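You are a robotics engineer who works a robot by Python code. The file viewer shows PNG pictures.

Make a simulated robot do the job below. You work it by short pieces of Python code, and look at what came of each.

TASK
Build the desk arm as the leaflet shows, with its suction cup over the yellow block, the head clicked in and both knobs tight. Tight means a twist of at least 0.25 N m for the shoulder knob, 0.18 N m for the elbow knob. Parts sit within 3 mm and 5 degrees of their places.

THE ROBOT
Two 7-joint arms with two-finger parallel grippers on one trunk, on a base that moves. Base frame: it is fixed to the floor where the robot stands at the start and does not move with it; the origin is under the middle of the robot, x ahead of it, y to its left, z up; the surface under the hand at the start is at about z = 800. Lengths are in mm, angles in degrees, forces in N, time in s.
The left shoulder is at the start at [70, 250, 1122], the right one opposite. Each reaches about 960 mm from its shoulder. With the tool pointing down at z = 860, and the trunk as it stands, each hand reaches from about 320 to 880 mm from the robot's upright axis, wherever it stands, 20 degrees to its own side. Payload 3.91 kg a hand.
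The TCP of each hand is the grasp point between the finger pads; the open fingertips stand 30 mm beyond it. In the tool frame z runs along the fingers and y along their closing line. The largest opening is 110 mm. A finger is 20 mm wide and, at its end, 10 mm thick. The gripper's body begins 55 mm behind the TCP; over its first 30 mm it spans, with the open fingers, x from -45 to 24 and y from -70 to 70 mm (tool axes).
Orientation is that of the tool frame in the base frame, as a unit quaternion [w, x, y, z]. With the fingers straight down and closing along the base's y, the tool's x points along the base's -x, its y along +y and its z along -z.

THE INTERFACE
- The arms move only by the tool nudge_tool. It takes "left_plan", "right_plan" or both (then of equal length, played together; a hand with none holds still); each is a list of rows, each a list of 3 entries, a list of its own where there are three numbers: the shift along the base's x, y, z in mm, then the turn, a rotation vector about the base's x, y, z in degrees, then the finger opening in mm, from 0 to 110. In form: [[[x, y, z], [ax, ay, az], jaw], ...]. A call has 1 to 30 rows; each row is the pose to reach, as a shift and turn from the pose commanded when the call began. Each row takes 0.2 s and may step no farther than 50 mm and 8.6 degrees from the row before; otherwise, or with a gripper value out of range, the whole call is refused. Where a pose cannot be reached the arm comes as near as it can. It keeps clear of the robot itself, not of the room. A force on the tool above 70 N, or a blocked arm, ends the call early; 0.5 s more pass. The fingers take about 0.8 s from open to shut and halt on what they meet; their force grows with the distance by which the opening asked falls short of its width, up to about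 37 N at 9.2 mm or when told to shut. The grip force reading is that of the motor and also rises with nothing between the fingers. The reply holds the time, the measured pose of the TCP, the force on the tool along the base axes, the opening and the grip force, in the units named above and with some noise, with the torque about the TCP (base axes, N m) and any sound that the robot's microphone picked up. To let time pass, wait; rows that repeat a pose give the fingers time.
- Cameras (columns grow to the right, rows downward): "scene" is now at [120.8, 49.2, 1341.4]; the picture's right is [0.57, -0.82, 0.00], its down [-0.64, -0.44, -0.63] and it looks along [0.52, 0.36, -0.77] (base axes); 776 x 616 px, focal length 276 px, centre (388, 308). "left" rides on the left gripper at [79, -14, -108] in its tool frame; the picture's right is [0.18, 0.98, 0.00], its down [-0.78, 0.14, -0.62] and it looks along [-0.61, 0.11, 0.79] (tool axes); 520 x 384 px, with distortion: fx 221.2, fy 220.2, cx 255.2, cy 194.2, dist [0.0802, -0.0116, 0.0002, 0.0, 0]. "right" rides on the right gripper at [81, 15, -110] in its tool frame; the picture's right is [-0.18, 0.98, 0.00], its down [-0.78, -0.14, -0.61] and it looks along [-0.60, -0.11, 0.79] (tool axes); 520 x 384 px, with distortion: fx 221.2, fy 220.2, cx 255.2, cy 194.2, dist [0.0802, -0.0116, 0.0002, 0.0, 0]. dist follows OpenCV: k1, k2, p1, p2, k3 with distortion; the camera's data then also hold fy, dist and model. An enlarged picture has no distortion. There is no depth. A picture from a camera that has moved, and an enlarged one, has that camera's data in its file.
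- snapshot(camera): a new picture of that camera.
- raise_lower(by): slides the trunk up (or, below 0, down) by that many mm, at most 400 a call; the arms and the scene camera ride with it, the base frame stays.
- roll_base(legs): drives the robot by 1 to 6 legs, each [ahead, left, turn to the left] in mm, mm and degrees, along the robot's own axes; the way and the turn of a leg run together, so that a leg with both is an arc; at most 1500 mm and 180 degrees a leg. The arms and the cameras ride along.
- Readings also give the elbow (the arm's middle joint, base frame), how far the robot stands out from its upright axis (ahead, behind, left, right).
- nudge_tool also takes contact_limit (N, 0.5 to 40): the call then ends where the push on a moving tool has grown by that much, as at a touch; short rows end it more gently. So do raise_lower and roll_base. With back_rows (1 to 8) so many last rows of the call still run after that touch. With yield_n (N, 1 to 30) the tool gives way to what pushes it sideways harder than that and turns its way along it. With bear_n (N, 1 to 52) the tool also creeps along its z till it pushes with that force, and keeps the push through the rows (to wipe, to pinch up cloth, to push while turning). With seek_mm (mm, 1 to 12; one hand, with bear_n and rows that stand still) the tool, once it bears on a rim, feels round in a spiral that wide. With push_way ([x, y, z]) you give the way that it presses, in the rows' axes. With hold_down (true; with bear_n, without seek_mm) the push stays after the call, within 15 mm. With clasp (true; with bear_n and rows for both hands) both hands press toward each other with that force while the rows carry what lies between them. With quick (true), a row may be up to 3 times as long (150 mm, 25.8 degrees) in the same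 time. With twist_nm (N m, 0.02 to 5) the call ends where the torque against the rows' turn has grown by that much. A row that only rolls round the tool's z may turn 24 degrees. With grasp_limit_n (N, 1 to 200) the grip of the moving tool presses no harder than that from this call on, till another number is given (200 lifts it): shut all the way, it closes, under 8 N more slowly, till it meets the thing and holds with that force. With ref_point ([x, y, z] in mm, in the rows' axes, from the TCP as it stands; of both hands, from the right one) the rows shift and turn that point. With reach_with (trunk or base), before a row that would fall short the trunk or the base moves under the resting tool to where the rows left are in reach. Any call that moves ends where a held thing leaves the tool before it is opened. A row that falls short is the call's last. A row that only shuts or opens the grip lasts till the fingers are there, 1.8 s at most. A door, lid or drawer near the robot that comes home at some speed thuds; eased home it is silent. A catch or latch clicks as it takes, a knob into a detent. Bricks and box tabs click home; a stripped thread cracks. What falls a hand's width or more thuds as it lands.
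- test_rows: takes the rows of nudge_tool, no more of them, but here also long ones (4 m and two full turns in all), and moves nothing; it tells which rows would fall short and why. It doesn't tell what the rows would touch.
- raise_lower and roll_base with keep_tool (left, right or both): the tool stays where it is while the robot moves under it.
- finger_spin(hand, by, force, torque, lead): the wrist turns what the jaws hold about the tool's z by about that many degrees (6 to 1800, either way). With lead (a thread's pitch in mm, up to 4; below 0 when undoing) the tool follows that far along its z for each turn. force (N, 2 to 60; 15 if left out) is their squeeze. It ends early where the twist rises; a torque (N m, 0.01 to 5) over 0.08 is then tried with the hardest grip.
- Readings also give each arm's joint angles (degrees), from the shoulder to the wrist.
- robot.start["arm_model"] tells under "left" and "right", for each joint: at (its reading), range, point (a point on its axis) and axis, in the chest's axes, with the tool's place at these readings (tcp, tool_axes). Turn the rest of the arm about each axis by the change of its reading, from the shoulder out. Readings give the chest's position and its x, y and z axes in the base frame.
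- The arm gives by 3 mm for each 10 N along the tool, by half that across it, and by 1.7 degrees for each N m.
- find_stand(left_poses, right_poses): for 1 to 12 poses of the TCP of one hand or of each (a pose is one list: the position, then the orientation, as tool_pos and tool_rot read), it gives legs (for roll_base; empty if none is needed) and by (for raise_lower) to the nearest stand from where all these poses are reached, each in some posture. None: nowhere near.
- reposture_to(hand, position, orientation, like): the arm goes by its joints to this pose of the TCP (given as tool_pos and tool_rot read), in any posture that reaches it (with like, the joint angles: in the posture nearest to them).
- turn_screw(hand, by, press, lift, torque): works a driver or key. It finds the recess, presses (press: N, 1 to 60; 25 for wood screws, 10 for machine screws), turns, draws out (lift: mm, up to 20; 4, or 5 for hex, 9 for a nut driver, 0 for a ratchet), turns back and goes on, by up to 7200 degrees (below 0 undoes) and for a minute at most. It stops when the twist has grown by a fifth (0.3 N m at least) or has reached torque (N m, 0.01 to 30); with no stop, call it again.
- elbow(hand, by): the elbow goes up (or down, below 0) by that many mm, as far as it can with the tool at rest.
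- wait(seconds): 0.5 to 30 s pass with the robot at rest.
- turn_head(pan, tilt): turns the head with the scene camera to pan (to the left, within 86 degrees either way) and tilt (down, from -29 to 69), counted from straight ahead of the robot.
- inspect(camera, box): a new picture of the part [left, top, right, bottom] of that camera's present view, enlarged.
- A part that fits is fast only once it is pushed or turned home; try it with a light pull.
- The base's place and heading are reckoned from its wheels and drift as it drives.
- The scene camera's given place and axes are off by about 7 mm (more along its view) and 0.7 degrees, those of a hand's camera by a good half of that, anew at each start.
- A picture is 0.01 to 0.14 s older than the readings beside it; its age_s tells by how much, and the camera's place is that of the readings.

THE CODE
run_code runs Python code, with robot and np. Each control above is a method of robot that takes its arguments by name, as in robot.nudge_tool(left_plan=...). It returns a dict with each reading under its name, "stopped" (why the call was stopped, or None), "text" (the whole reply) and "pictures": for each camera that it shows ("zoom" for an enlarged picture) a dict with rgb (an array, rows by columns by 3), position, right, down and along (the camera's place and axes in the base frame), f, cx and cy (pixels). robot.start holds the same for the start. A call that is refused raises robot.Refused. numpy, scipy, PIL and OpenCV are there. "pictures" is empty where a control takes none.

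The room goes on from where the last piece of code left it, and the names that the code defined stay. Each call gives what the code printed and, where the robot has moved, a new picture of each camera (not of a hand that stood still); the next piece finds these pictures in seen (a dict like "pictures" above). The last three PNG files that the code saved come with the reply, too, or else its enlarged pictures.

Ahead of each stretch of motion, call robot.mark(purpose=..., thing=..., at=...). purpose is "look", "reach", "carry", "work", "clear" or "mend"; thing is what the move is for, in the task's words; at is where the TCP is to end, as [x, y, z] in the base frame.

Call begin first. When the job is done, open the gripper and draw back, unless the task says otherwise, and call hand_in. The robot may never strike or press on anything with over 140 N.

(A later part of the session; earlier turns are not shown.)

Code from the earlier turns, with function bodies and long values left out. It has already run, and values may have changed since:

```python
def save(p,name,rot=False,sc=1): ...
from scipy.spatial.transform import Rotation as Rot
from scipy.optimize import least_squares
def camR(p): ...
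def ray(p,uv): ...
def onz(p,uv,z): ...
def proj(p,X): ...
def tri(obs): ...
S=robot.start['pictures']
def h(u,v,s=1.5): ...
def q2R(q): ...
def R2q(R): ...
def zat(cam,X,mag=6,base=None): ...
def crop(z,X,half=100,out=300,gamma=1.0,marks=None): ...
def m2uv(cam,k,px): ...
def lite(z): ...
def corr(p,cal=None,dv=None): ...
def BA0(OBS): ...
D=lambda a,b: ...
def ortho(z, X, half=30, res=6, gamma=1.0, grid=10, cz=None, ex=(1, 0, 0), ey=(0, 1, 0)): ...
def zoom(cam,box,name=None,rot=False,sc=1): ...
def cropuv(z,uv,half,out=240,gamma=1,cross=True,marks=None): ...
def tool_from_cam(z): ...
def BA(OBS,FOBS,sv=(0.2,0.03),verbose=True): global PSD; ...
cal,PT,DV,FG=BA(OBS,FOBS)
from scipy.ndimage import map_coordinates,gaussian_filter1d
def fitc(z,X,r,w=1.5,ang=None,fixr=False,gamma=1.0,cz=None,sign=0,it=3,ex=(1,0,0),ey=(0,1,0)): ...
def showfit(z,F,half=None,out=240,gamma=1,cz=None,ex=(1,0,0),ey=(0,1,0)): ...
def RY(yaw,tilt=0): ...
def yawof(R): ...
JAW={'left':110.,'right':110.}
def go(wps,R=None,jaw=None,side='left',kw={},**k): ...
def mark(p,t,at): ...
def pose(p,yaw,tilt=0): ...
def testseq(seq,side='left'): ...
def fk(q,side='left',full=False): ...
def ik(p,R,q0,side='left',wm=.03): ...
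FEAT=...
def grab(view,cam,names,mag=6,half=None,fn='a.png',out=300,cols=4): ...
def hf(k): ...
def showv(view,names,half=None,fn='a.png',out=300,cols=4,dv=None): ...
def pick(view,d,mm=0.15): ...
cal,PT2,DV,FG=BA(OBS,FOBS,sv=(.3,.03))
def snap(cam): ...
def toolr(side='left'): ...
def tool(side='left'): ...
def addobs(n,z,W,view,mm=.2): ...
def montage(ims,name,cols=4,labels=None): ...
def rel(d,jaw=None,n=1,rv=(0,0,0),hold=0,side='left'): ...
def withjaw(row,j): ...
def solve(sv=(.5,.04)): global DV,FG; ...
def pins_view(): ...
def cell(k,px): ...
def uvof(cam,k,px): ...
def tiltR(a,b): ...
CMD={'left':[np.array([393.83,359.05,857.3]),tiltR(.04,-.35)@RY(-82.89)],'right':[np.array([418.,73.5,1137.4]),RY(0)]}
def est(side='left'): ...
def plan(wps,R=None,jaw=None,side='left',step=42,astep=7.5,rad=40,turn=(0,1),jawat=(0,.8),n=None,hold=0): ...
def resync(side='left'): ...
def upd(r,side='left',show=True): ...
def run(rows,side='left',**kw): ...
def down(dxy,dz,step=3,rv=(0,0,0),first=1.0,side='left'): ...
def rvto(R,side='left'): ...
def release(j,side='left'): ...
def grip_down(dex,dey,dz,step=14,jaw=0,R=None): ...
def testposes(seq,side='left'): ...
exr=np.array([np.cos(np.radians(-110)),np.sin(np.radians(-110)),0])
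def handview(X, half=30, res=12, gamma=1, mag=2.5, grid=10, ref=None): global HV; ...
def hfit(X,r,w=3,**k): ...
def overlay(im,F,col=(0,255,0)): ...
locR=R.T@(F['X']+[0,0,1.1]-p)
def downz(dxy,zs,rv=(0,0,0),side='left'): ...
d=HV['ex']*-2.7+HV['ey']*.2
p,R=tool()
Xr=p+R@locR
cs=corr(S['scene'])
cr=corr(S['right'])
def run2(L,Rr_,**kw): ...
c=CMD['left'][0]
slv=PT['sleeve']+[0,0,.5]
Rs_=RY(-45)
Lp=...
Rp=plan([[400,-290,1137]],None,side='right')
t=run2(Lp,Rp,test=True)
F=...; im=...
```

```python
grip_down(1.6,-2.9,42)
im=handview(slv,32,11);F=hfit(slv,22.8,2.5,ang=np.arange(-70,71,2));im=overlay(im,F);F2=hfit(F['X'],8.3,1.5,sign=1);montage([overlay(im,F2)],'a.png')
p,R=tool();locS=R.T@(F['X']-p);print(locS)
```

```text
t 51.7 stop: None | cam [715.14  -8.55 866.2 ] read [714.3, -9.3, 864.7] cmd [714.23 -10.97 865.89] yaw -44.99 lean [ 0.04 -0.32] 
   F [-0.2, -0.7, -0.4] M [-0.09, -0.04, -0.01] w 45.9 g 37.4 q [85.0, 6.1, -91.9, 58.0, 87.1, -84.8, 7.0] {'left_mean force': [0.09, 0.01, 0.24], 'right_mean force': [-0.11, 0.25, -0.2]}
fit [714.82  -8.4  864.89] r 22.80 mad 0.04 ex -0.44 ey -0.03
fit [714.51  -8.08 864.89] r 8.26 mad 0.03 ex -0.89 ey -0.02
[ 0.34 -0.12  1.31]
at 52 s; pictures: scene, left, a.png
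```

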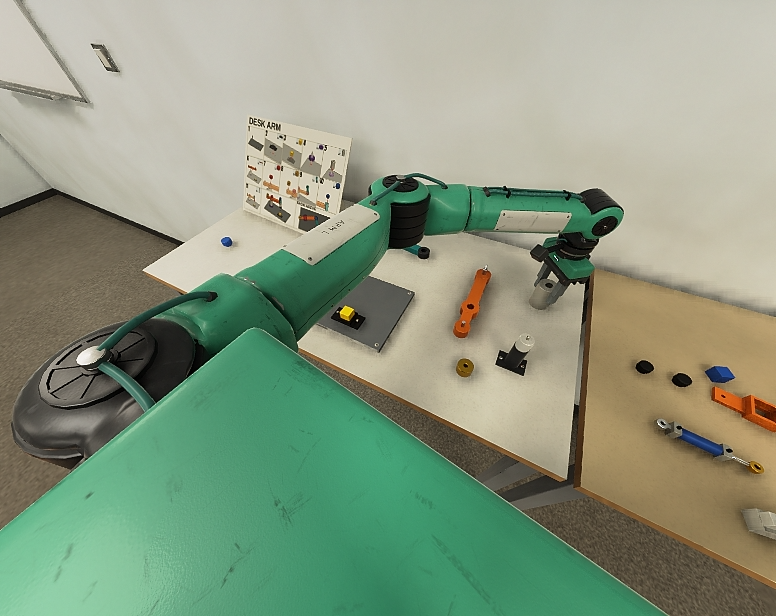

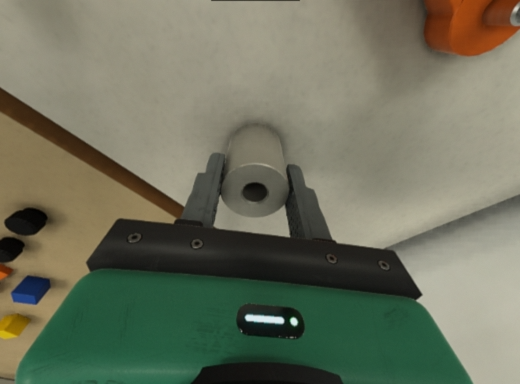

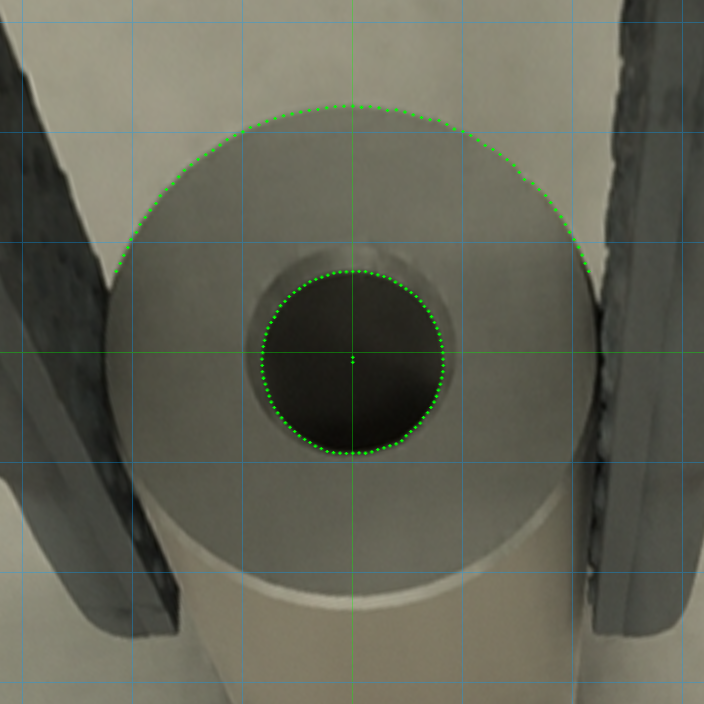

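```python
def BA2(OBS,FOBS):
    return BA(OBS,FOBS,sv=(1.0,.05))
solve((.9,.04));post=PT['posttop'].copy();print(post,PSD['posttop'],DV['left5'],PT['pin1'],PT['pin2'],PT['red'])
c=CMD['left'][0];tp=post+[0,0,66+6]
mark('carry','grey sleeve onto the post',[tp[0],tp[1],889])
go([c+[0,0,100],[520,400,1030],tp+[0,0,30],tp],Rs_,rad=[50,60,20])
p,R=tool()
im=handview(np.array([post[0],post[1],823]),38,10,ref=np.array([0,0,66.]));F=hfit(np.array([post[0],post[1],823]),28.6,3,ang=np.arange(40,321,3));montage([overlay(im,F)],'a.png')
zs=zat('scene',post);save(zs,'b.png')
grab('left6','left',['s_nl','s_fl','red','s_fr','pin1'],mag=5,fn='c.png')
```

```text
rms obs 0.31765214194896824 fing 0.4157727930741847 fg [ 9.68  0.59 30.43]
scene [-0.36  3.64 -5.56  0.19 -0.33  0.43] +- [0.96 0.99 1.23 0.06 0.06 0.07]
left [  0.27  -3.44 -11.79   0.    -0.01   0.35] +- [0.26 0.55 0.8  0.07 0.06 0.07]
right [ 0.39 -2.73 -3.55 -0.12  0.18 -0.08] +- [0.31 0.58 0.89 0.08 0.07 0.07]
worst [('red', 'left1', np.float64(1.1)), ('ua_c', 'scene0', np.float64(1.1)), ('nh2', 'scene3', np.float64(1.0)), ('s_fl', 'left5', np.float64(0.9)), ('s_nl', 'left4', np.float64(0.8))]
[445.43 547.19 927.6 ] [0.49 0.47 0.95] [ 0.91 -0.37  0.87 -0.   -0.   -0.02] [390.4  387.25 823.49] [397.51 331.73 823.49] [590.2  517.58 821.  ]
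t 57.4 stop: None | cam [447.23 549.09 997.45] read [446.1, 549.1, 997.9] cmd [445.43 547.19 999.6 ] yaw -45.11 lean [-0.08 -0.17] 
   F [0.6, -1.0, -1.5] M [-0.01, 0.01, -0.01] w 45.9 g 36.9 q [93.1, 89.5, -82.8, 108.5, 93.4, -99.5, -25.9] {}
fit [445.51 548.04 823.  ] r 28.98 mad 0.05 ex -0.54 ey -1.76
at 57 s; pictures: scene, left, a.png, b.png, c.png
```

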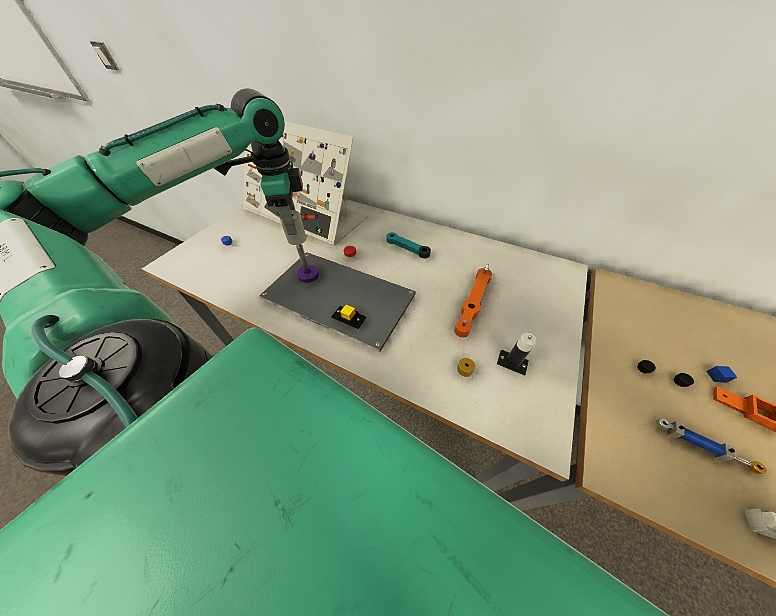

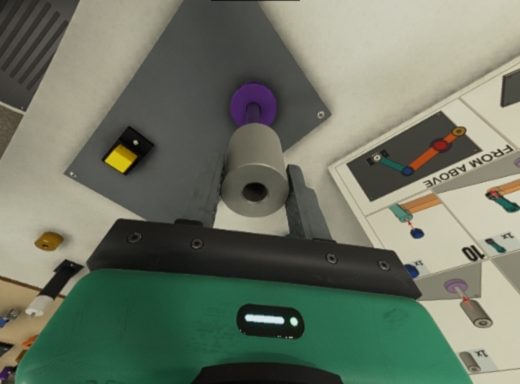

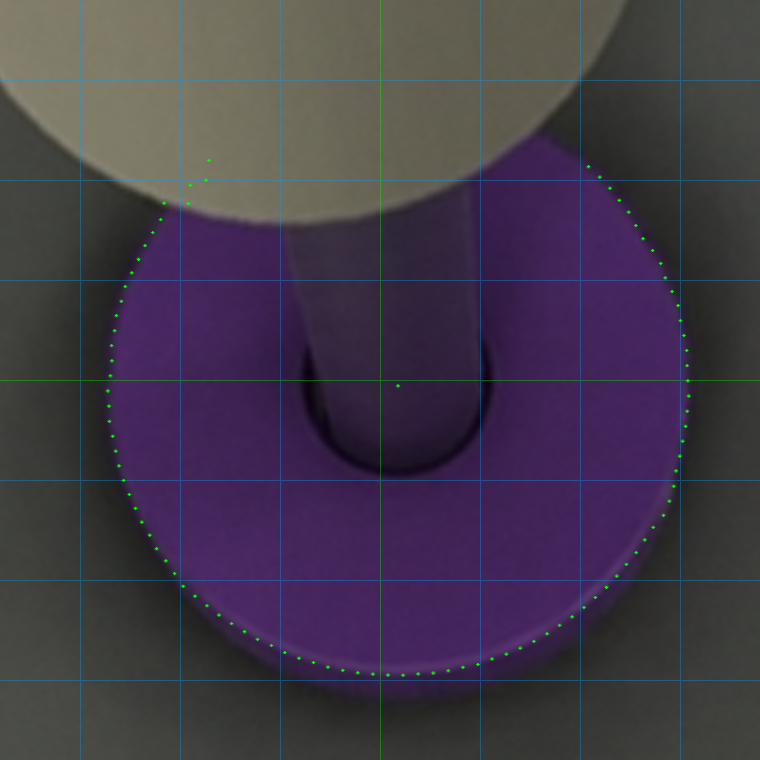

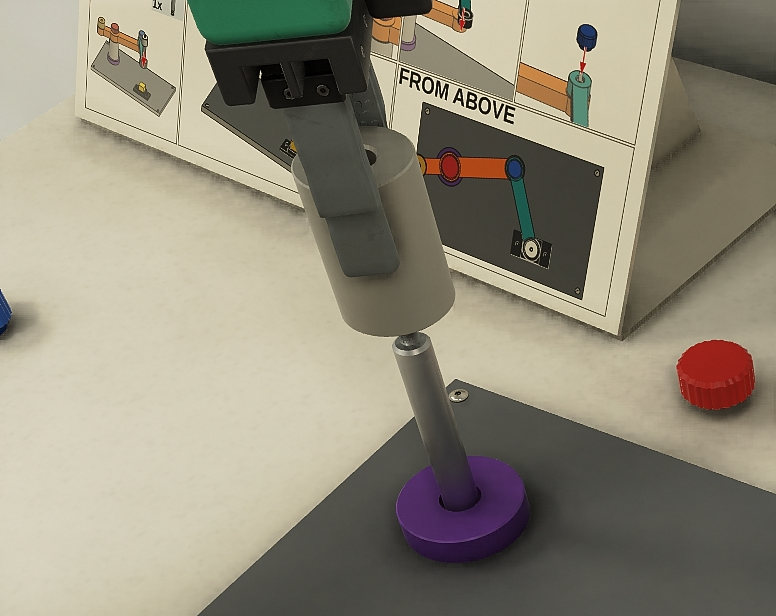

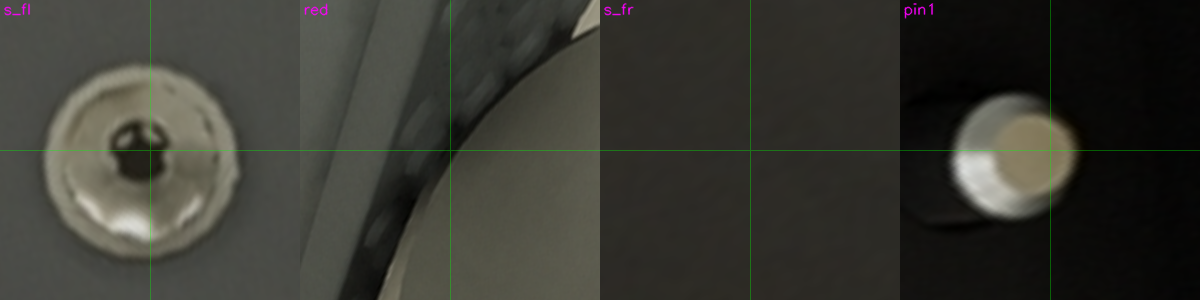

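```python
pick('left6',dict(s_fl=(139,151),pin1=(1034,154)))
r=run(downz((-1.8,-1.1),[1.5]+list(np.arange(6,103,5))+[103.5,106,108.5,111,113],rv=rvto(Rs_)),contact_limit=9)
p,R=tool();Xs=p+R@locS
im=handview(Xs,32,11);F=hfit(Xs,22.8,2.5,ang=np.arange(-70,71,2));montage([overlay(im,F)],'a.png')
save(zat('scene',Xs-[0,0,20]),'b.png')
```

```text
t 63.3 stop: stopped in row 26 (left hand): the force on the tool changed by as much as was asked; the commanded pose now lies on the row's line, as far along as the tool got | cam [445.36 547.75 892.2 ] read [445.2, 546.8, 891.6] cmd [443.63 546.09 886.6 ] yaw -45.09 lean [0.35 0.01] 
   F [0.7, 0.5, 0.8] M [0.0, 0.05, -0.03] w 45.9 g 37.2 q [82.7, 90.3, -88.6, 109.6, 87.9, -83.9, -25.7] {'stopped in row 26 (left hand)': "the force on the tool changed by as much as was asked; the commanded pose now lies on the row's line, as far along as the tool got"}
fit [445.14 547.97 890.89] r 22.78 mad 0.09 ex -0.42 ey -0.11
at 63 s; pictures: scene, left, a.png, b.png
```

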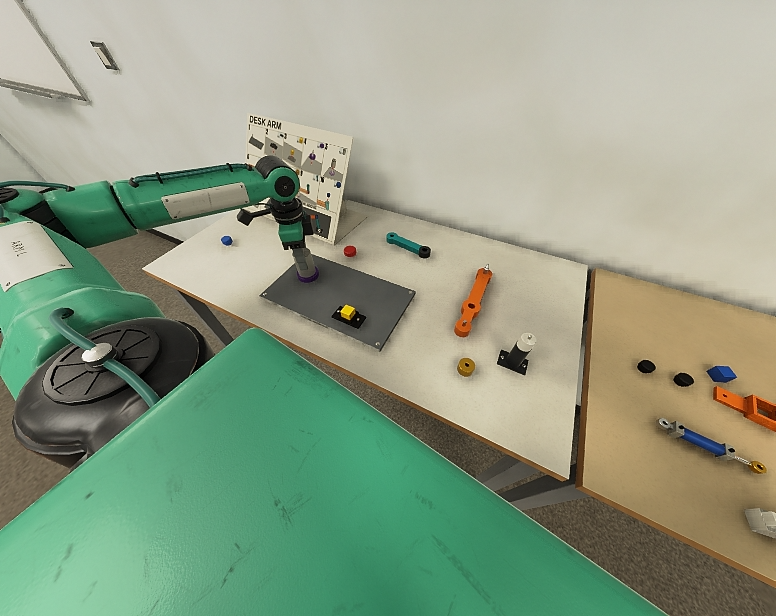

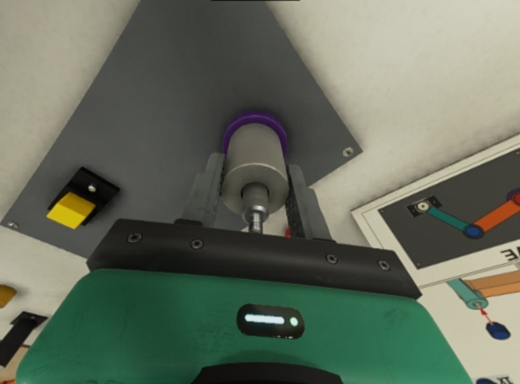

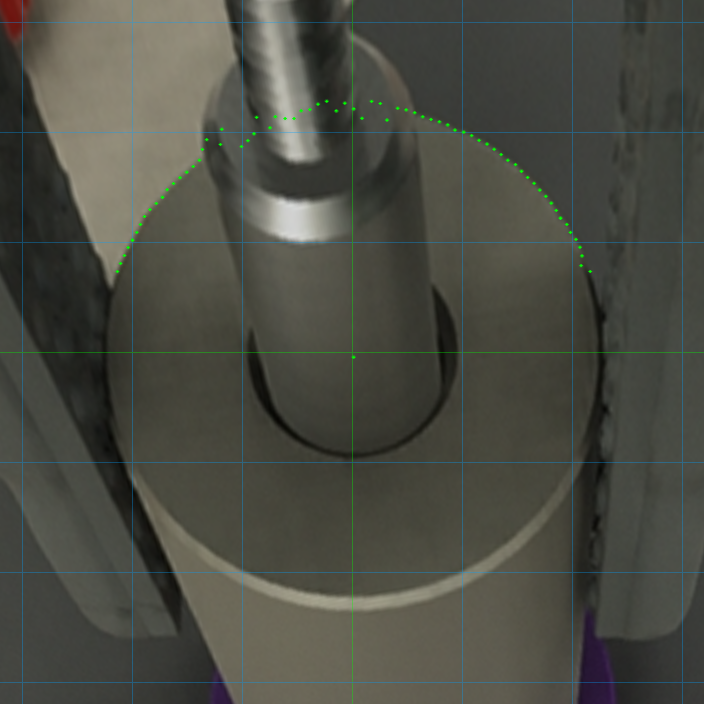

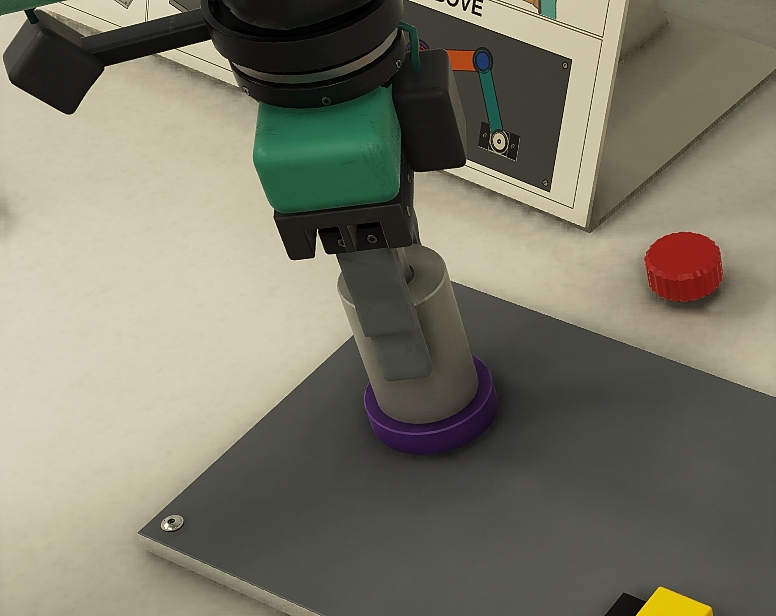

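```python
us,ue,uc=PT['ua_s'],PT['ua_e'],PT['ua_c'];d=ue-uc;uyaw=np.degrees(np.arctan2(d[1],d[0]));eu=np.array([np.cos(np.radians(uyaw)),np.sin(np.radians(uyaw)),0]);print(us,ue,uc,uyaw)
g=np.array([us[0],us[1],833])+eu*35
c=CMD['left'][0]
mark('clear','grey sleeve',c+[0,0,90])
run(release(62))
mark('reach','orange upper arm',g)
go([c+[0,0,115],[560,260,990],g+[0,0,90],g+[0,0,36]],RY(uyaw),52,rad=[35,60,30],turn=(.2,.9),jawat=(.3,.8))
Xu=us+[0,0,.5]
im=handview(np.array([*g[:2],Xu[2]]),110,4,mag=1.5,grid=20);montage([im],'a.png')
im=handview(Xu,60,7,mag=3);F=hfit(Xu,8.3,3,sign=1);im=overlay(im,F);montage([im],'b.png')
im=handview(uc,110,4,mag=4);F3=hfit(uc+F['X']-Xu,4,1.5);montage([showfit(HV['z'],F3,8,400)],'c.png')
```

```text
[585.76 127.03 822.2 ] [714.43 144.83 854.19] [520.49 117.84 839.5 ] 7.922248653616848
t 63.8 stop: None | cam [445.52 547.75 892.06] read [445.3, 546.7, 891.4] cmd [445.28 547.27 891.9 ] yaw -45.10 lean [ 0.28 -0.04] 
   F [-0.2, -0.6, -0.1] M [0.01, 0.02, -0.01] w 61.6 g 0.1 q [82.7, 90.3, -88.6, 109.6, 87.9, -84.0, -25.7] {'left_mean force': [0.12, 0.15, 0.37], 'right_mean force': [-0.13, 0.01, -0.52]}
t 68.8 stop: None | cam [619.63 133.49 869.11] read [620.2, 131.6, 868.8] cmd [620.42 131.85 869.  ] yaw 7.63 lean [-0.06 -0.25] 
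   F [-0.1, -0.2, 0.6] M [0.04, 0.0, -0.02] w 52.8 g 0.1 q [82.0, 32.1, -88.0, 92.5, 83.2, -87.7, 68.0] {}
fit [586.1  127.96 822.7 ] r 8.28 mad 0.00 ex -33.92 ey -0.93
Traceback (most recent call last):
  File "code46", line 12, in <module>
    im=handview(uc,110,4,mag=4);F3=hfit(uc+F['X']-Xu,4,1.5);montage([showfit(HV['z'],F3,8,400)],'c.png')
  File "code37", line 13, in handview
    return ortho(z,C,half,res,gamma,grid=grid,ex=ex,ey=ey)
  File "code8", line 4, in ortho
    q=cz or corr(z);n=int(2*half*res);a=(np.arange(n)-n/2)/res
            ~~~~^^^
  File "code7", line 17, in corr
    c=CAL[p['cam']] if cal is None else cal
          ~^^^^^^^
TypeError: 'NoneType' object is not subscriptable
at 69 s; pictures: scene, left, a.png, b.png
```

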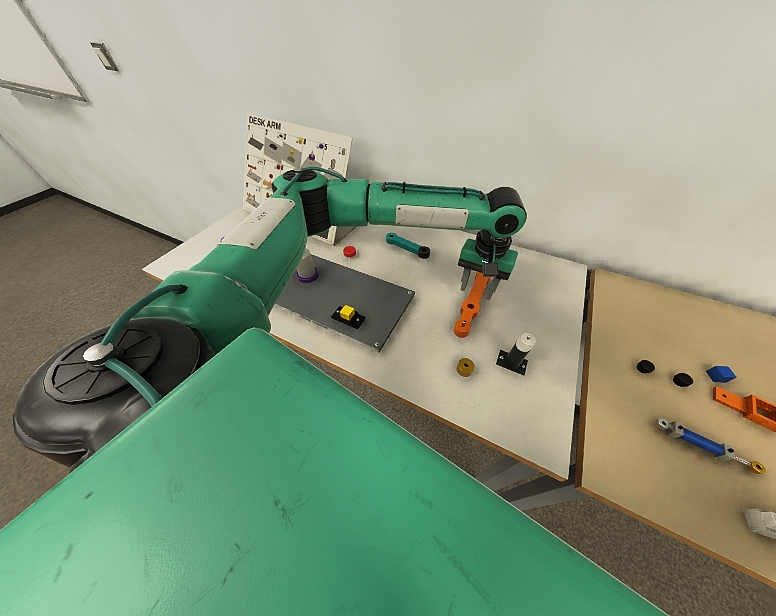

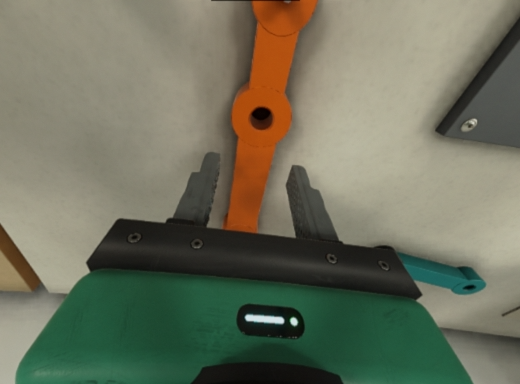

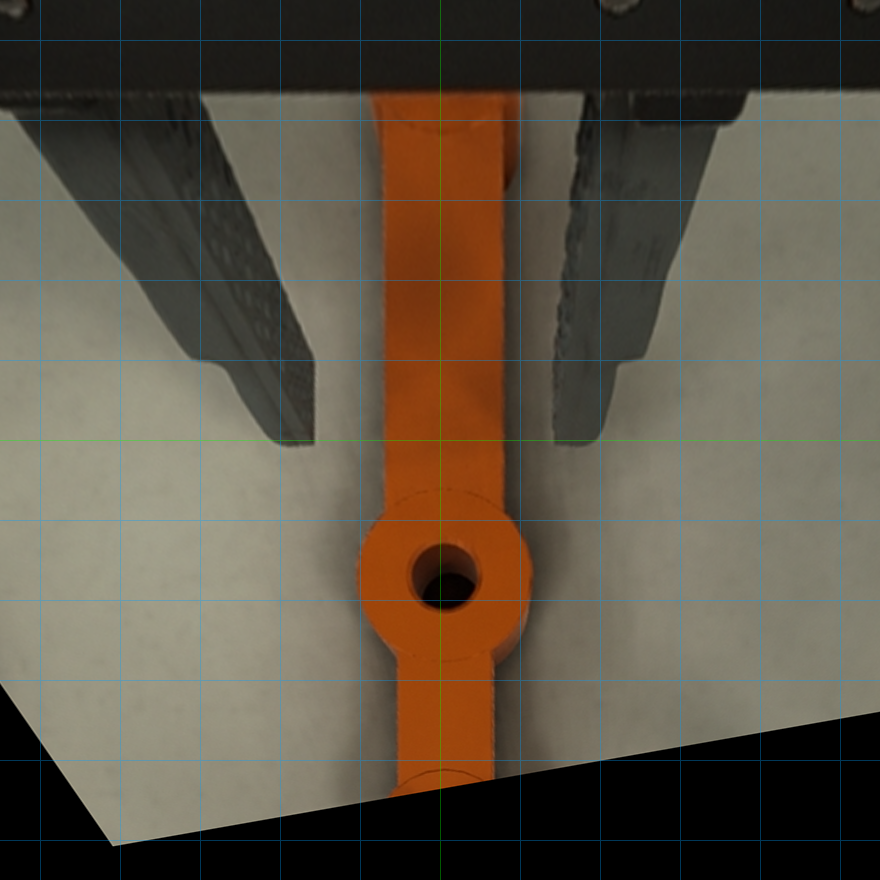

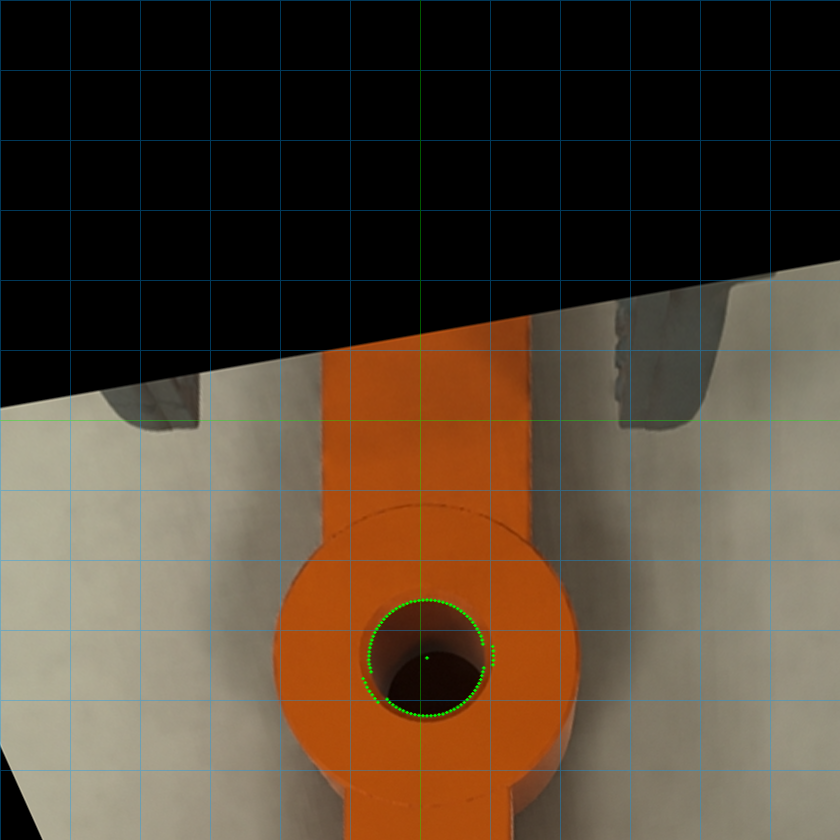

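```python
handview(Xu,60,7,mag=3)
grip_down(1.3,-.8,35.7)
im=handview(Xu,60,7,mag=3);F=hfit(Xu,8.3,2,sign=1);im=overlay(im,F);F2=hfit(F['X'],21.7,1.5,ang=list(range(55,135,2))+list(range(225,305,2)));montage([overlay(im,F2)],'b.png')
p,R=tool();locU=R.T@(F2['X']-p);print(locU);RgU=R
def edges(X,eys,exs,w=2.5,gamma=1):
    # straight edges along ex in the level plane through X
    c=corr(HV['z']);img=255*(HV['z']['rgb']/255.)**gamma;out=[];C=HV['C'].copy();C[2]=X[2]
    for e in eys:
        t=e+np.linspace(-w,w,81);W=C+np.array(exs)[:,None,None]*HV['ex']+t[None,:,None]*HV['ey'];uv=proj(c,W.reshape(-1,3))
        pr=np.stack([map_coordinates(img[...,k],[uv[:,1],uv[:,0]],order=1,mode='nearest') for k in range(3)],-1).reshape(len(exs),-1,3)
        g=np.linalg.norm(gaussian_filter1d(pr,5,axis=1,order=1,mode='nearest'),axis=2);y=t[g.argmax(1)]
        s=least_squares(lambda x:x[0]+x[1]*np.array(exs)-y,[np.median(y),0],loss='cauchy',f_scale=.1);out.append((round(s.x[0],2),round(np.degrees(s.x[1]),2),round(np.median(abs(s.fun)),2)))
    return out
im=handview(np.array([*g[:2],Xu[2]]),110,4,mag=1.5,grid=20);montage([im],'a.png')
print(edges(Xu,[15,-15],np.arange(25,55,1.)),edges(Xu,[12,-12],np.arange(-82,-58,1.)))
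```

```text
t 70.9 stop: None | cam [620.88 132.11 832.54] read [621.2, 131.5, 832.6] cmd [621.82 131.23 833.3 ] yaw 7.80 lean [0.01 0.06] 
   F [-0.6, -0.5, -0.7] M [0.02, -0.14, -0.01] w 29.4 g 37.1 q [79.1, 31.4, -89.0, 91.1, 80.4, -85.4, 67.7] {'left_mean force': [0.15, -0.06, 0.02], 'right_mean force': [0.29, -0.07, 0.09]}
fit [585.41 127.12 822.7 ] r 8.22 mad 0.03 ex -35.83 ey -0.15
fit [585.53 127.16 822.7 ] r 21.84 mad 0.03 ex -35.70 ey -0.13
[35.69 -0.11  9.83]
[(np.float64(14.37), np.float64(0.07), np.float64(0.04)), (np.float64(-14.41), np.float64(0.31), np.float64(0.04))] [(np.float64(11.8), np.float64(0.24), np.float64(0.02)), (np.float64(-12.51), np.float64(0.25), np.float64(0.04))]
at 71 s; pictures: scene, left, b.png, a.png
```

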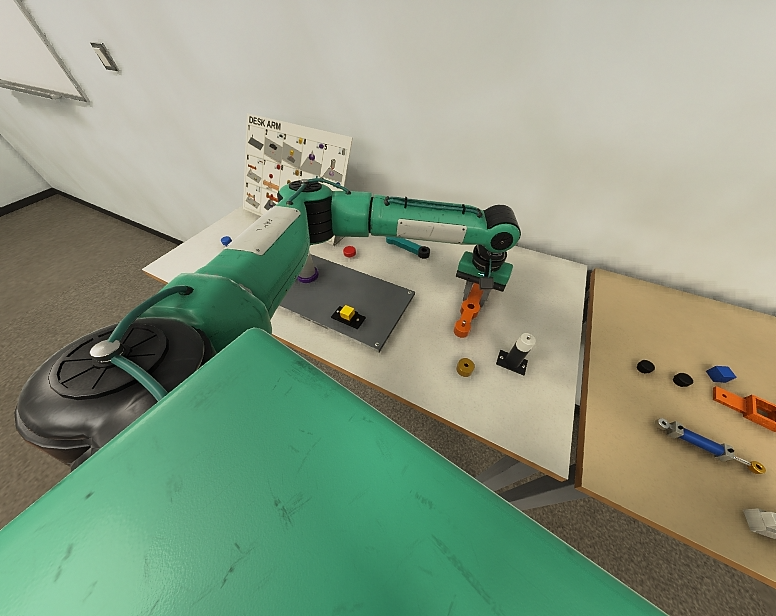

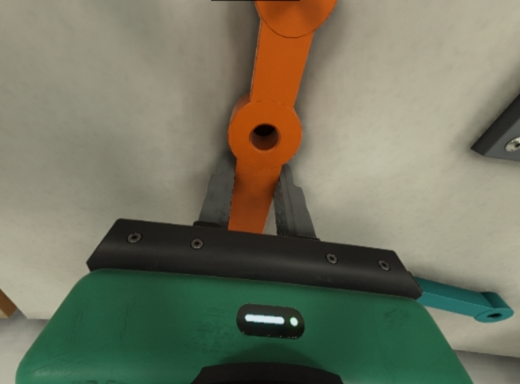

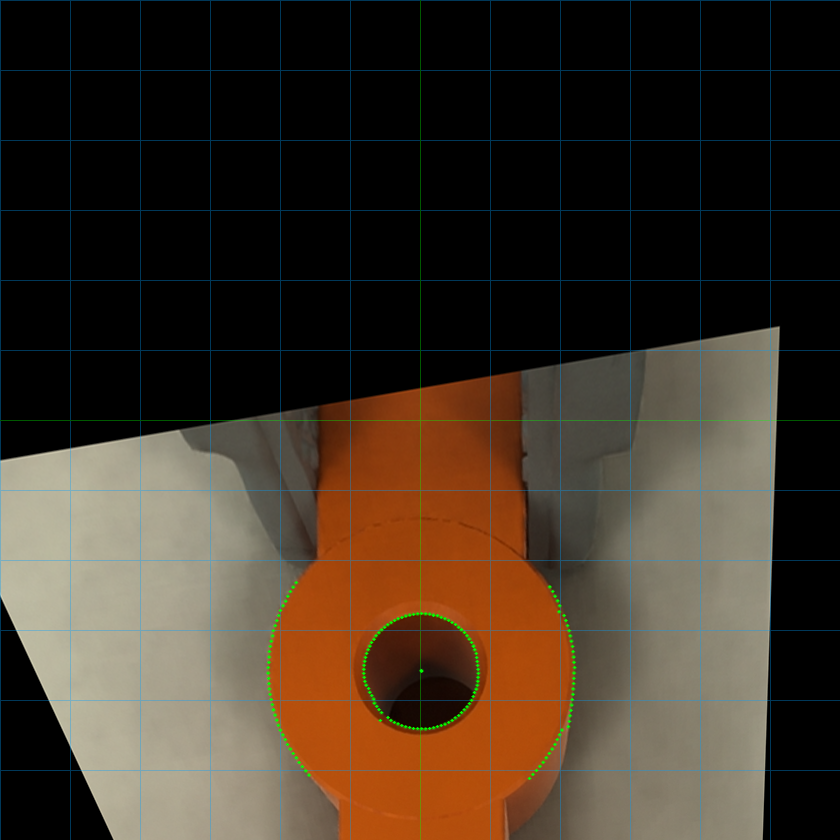

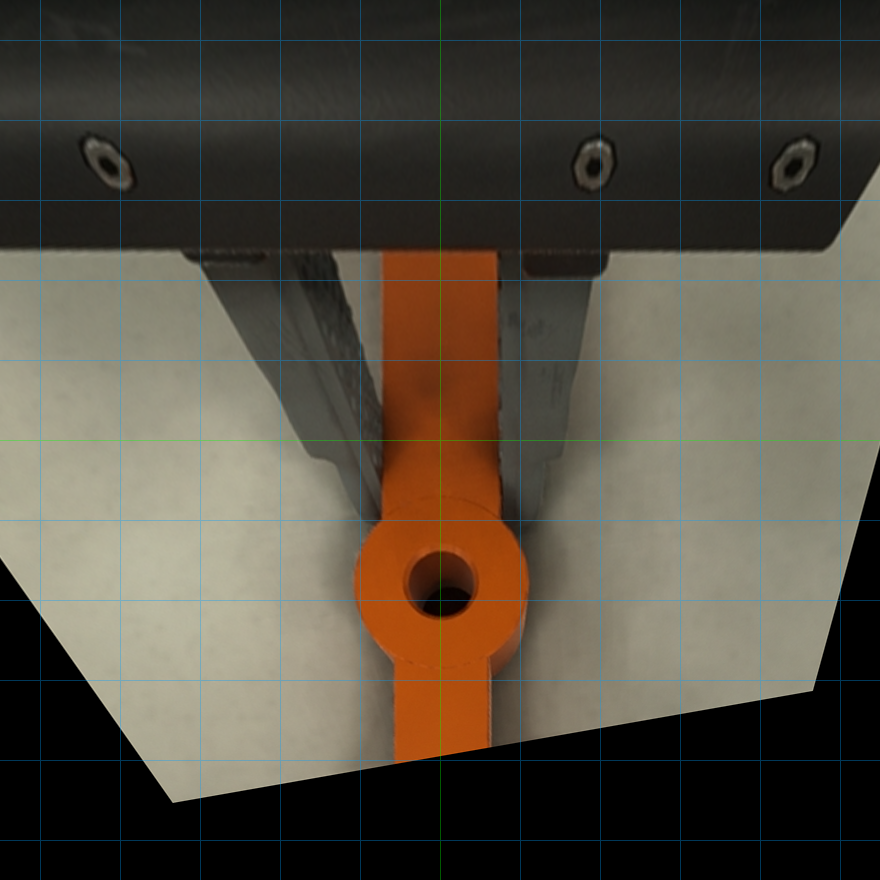

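```python
Sx=PT['posttop'][:2];Bx=((PT['pin1']+PT['pin2'])/2)[:2];L1,L2=130,120
dd=np.linalg.norm(Bx-Sx);a1=np.degrees(np.arctan2(*(Bx-Sx)[::-1])+np.arccos((L1**2+dd**2-L2**2)/(2*L1*dd)));print(a1)
Ru=RY(a1-.2);locU=np.array([35.5,-.1,10.3]);tp=post+[0,0,4.5+22.3]-Ru@locU
c=CMD['left'][0]
mark('carry','orange upper arm onto the post',[tp[0],tp[1],923])
go([c+[0,0,120],tp+[20,-60,40],tp+[0,0,25],tp],Ru,rad=[50,30,12],turn=(.15,.85))
p,R=tool();Xh=p+R@locU
im=handview(Xh,30,12,mag=3,ref=locU);F=hfit(Xh,21.9,1.5,ang=list(range(55,135,2))+list(range(225,305,2)));im=overlay(im,F)
im2=handview(post,18,20,mag=4,ref=locU+[0,0,22],grid=5,gamma=.7);montage([im,im2],'a.png')
zs=zat('scene',post);save(zs,'b.png')
grab('left7','left',['s_nl','s_fl','red','s_fr','pin1','s_nr'],mag=5,fn='c.png',cols=3)
```

```text
-68.2771656565245
t 75.6 stop: None | cam [458.36 514.48 963.07] read [458.1, 514.7, 962.7] cmd [458.55 514.2  964.7 ] yaw -68.45 lean [0.01 0.12] 
   F [0.9, -0.4, -1.5] M [0.01, 0.01, 0.01] w 29.4 g 36.6 q [86.1, 87.0, -80.8, 111.5, 91.6, -94.8, -44.0] {}
fit [445.38 547.44 952.83] r 21.98 mad 0.03 ex 0.10 ey 0.13
at 76 s; pictures: scene, left, a.png, b.png, c.png
```

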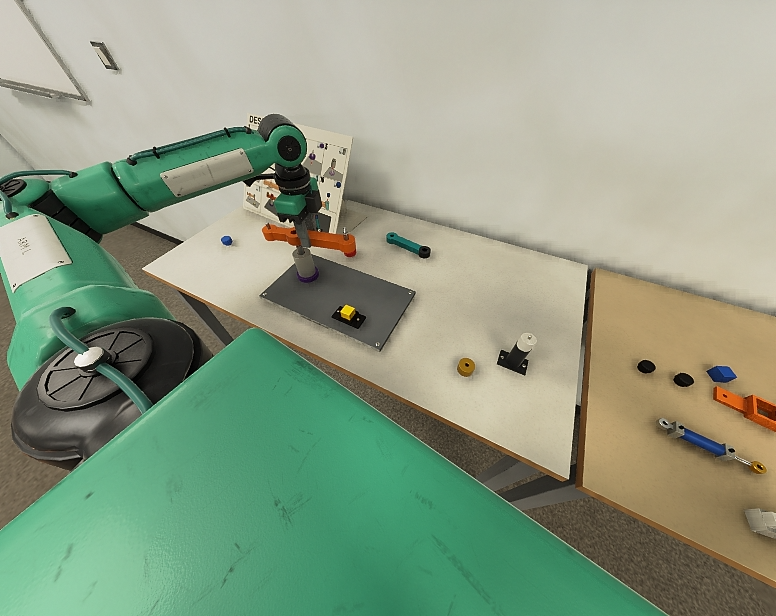

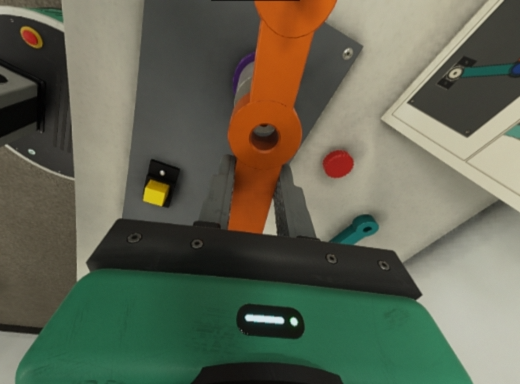

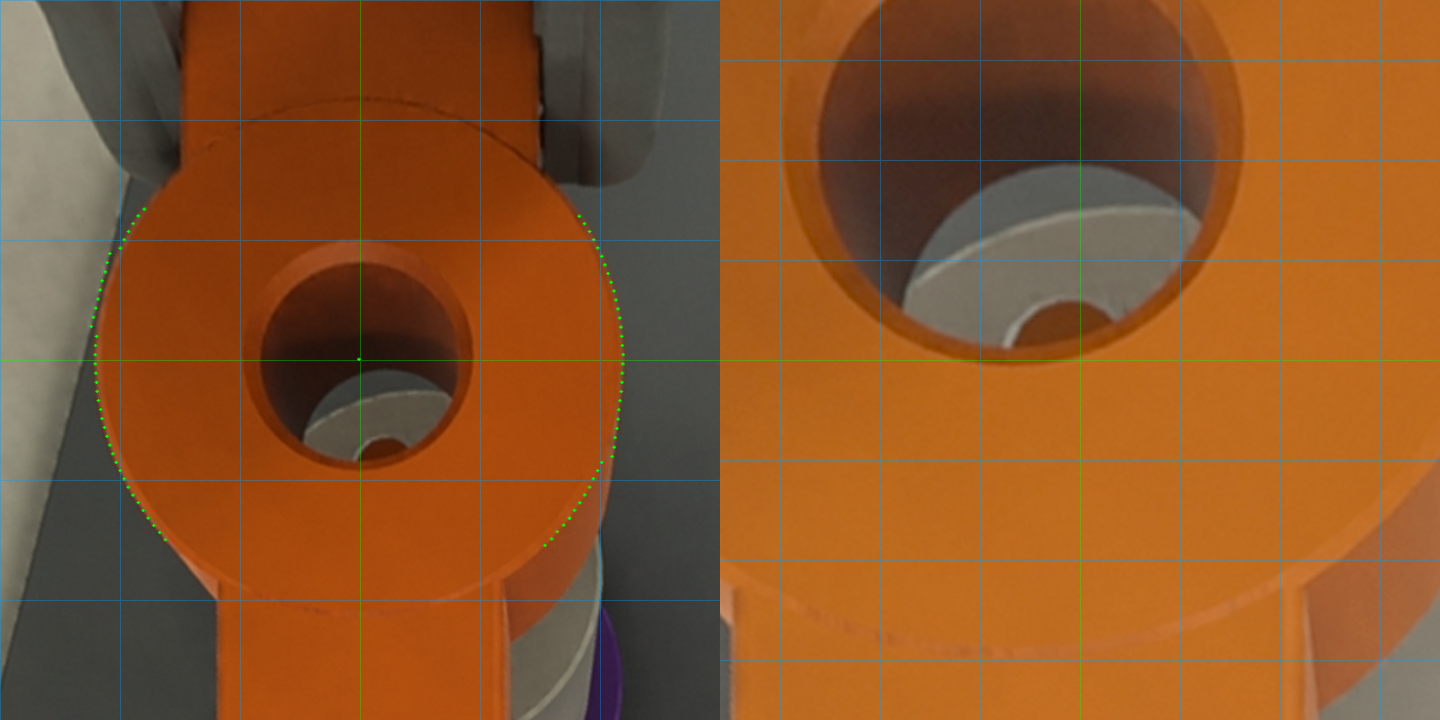

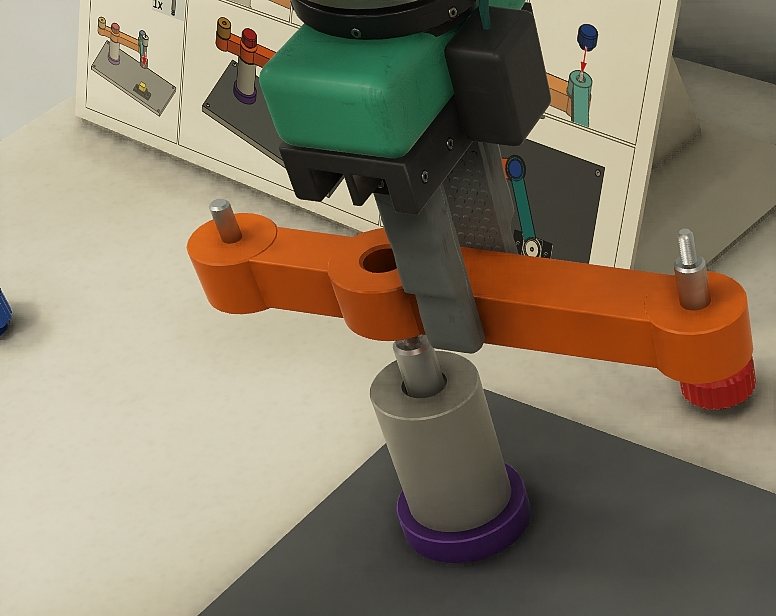

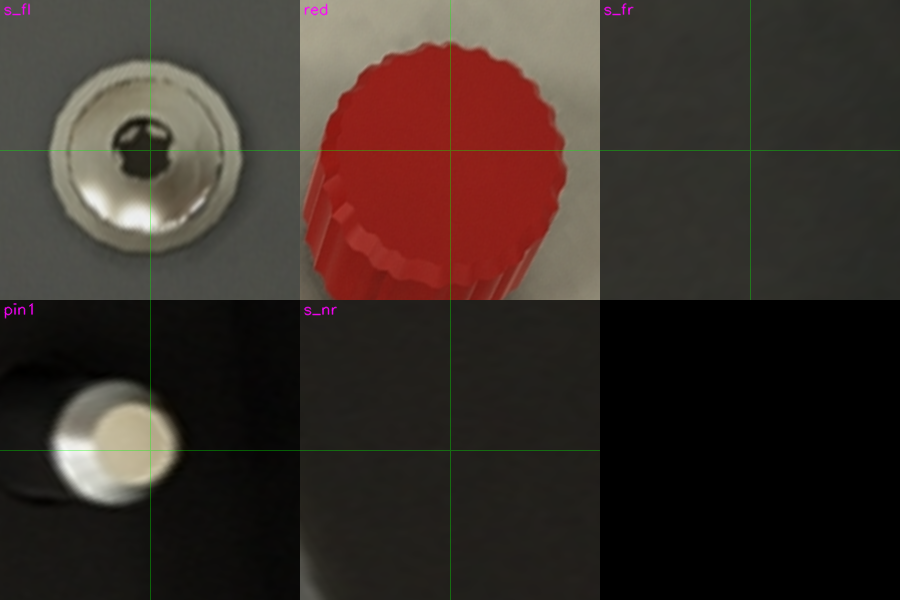

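```python
pick('left7',dict(s_fl=(144,147),pin1=(134,444),red=(448,157,.3)))
d=HV['ey']*.25
r=run(downz(d,[2,7,12,17,21,25,29,33,36,38.5,41,43.5,46]),contact_limit=8)
p,R=tool();Xh=p+R@locU
im=handview(Xh,30,12,mag=3,ref=locU);F=hfit(Xh,21.9,1.5,ang=list(range(55,135,2))+list(range(225,305,2)));montage([overlay(im,F)],'a.png')
eA=np.array([np.cos(np.radians(a1)),np.sin(np.radians(a1)),0]);dzU=Xh[2]-822.4
PT['elb']=np.array([*Sx,PT['ua_e'][2]+dzU])+130*eA;PT['cwp']=np.array([*Sx,PT['ua_c'][2]+dzU])-66*eA;FEAT['elb']=FEAT['cwp']=dict(r=2)
print(PT['elb'],PT['cwp'])
grab('scene8','scene',['elb','cwp','posttop','pin2'],fn='c.png');save(zat('scene',Xh),'b.png')
```

```text
t 78.8 stop: stopped in row 13 (left hand): the force on the tool changed by as much as was asked; the commanded pose now lies on the row's line, as far along as the tool got | cam [457.57 515.03 925.04] read [458.3, 513.9, 924.1] cmd [458.78 514.3  918.7 ] yaw -68.45 lean [0.07 0.09] 
   F [1.1, -1.5, -1.0] M [-0.06, 0.0, -0.02] w 29.4 g 36.8 q [82.0, 87.1, -82.7, 111.5, 89.3, -89.4, -44.2] {'stopped in row 13 (left hand)': "the force on the tool changed by as much as was asked; the commanded pose now lies on the row's line, as far along as the tool got"}
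fit [444.6  547.98 914.78] r 21.98 mad 0.02 ex 0.10 ey 0.12
[493.55 426.42 946.57] [421.01 608.51 931.88]
at 79 s; pictures: scene, left, a.png, c.png, b.png
```

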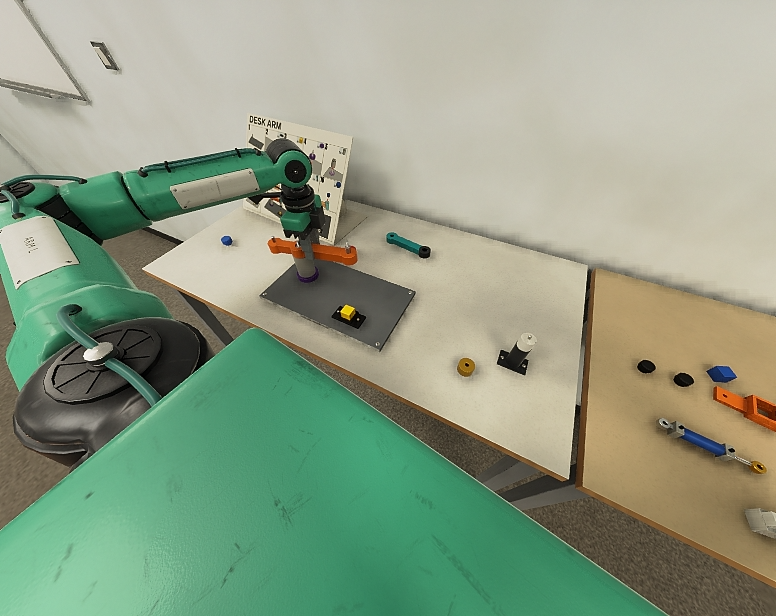

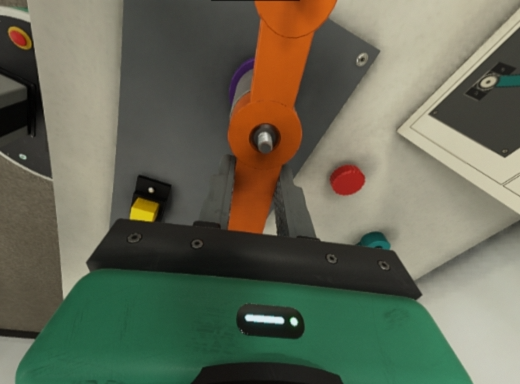

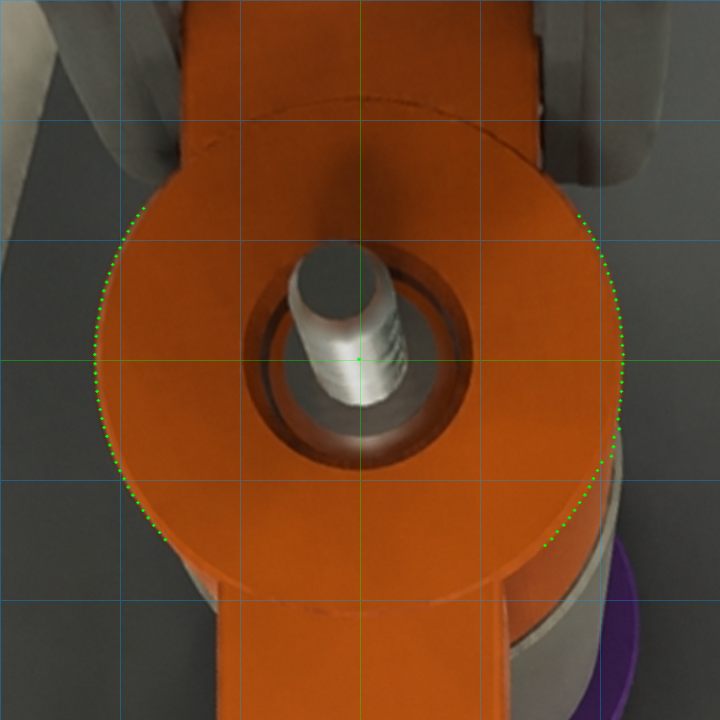

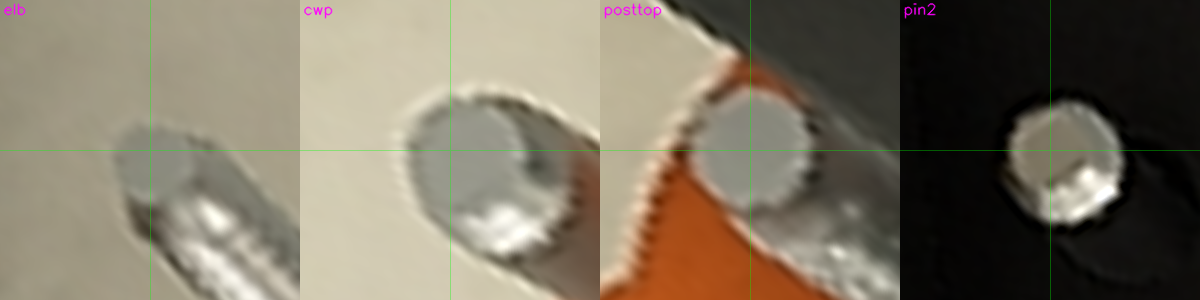

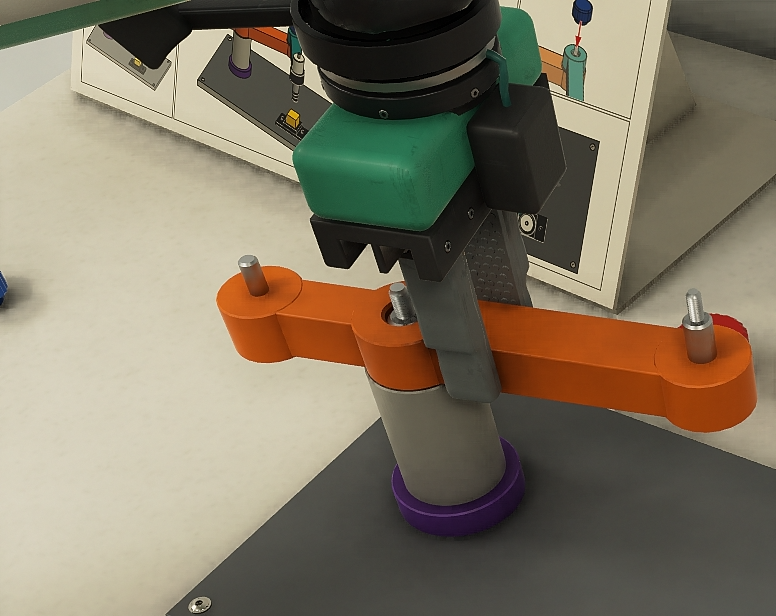

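```python
c=CMD['left'][0];red=PT['red'].copy();g=np.array([red[0],red[1],836.5]);Rk=RY(-72)
mark('clear','orange upper arm',c+[0,0,70])
run([[[0,0,-.8],[0,0,0],0.],[[0,0,-.8],[0,0,0],46.]])
c=CMD['left'][0]
mark('reach','red shoulder knob',g)
go([c+[0,0,75],[g[0],g[1],c[2]+70],g+[0,0,30]],Rk,56,rad=[30,50],step=36,turn=(.3,.9),jawat=(.2,.7))
im=handview(red,28,14);F=hfit(red,18,3,ang=np.arange(-100,101,2));montage([overlay(im,F)],'a.png')
grab('scene9','scene',['elb','cwp','posttop','pin2'],fn='c.png');save(zat('scene',[520,520,880],mag=5),'b.png')
```

```text
t 79.5 stop: None | cam [457.96 515.36 923.39] read [458.3, 515.7, 923.2] cmd [457.93 514.47 923.77] yaw -68.48 lean [0.03 0.11] 
   F [0.4, -0.1, 1.0] M [0.02, 0.02, 0.01] w 46.4 g 0.0 q [81.9, 87.1, -82.7, 111.4, 89.3, -89.3, -44.2] {}
t 82.4 stop: None | cam [591.16 517.99 866.38] read [590.1, 517.9, 866.0] cmd [590.2  517.58 866.5 ] yaw -71.79 lean [-0.12 -0.13] 
   F [0.4, -0.4, 0.3] M [0.02, -0.03, 0.01] w 55.4 g 0.1 q [76.8, 68.6, -81.6, 87.0, 85.5, -85.7, -53.6] {}
fit [589.65 519.1  821.  ] r 18.46 mad 0.24 ex -1.56 ey -1.03
at 82 s; pictures: scene, left, a.png, c.png, b.png
```

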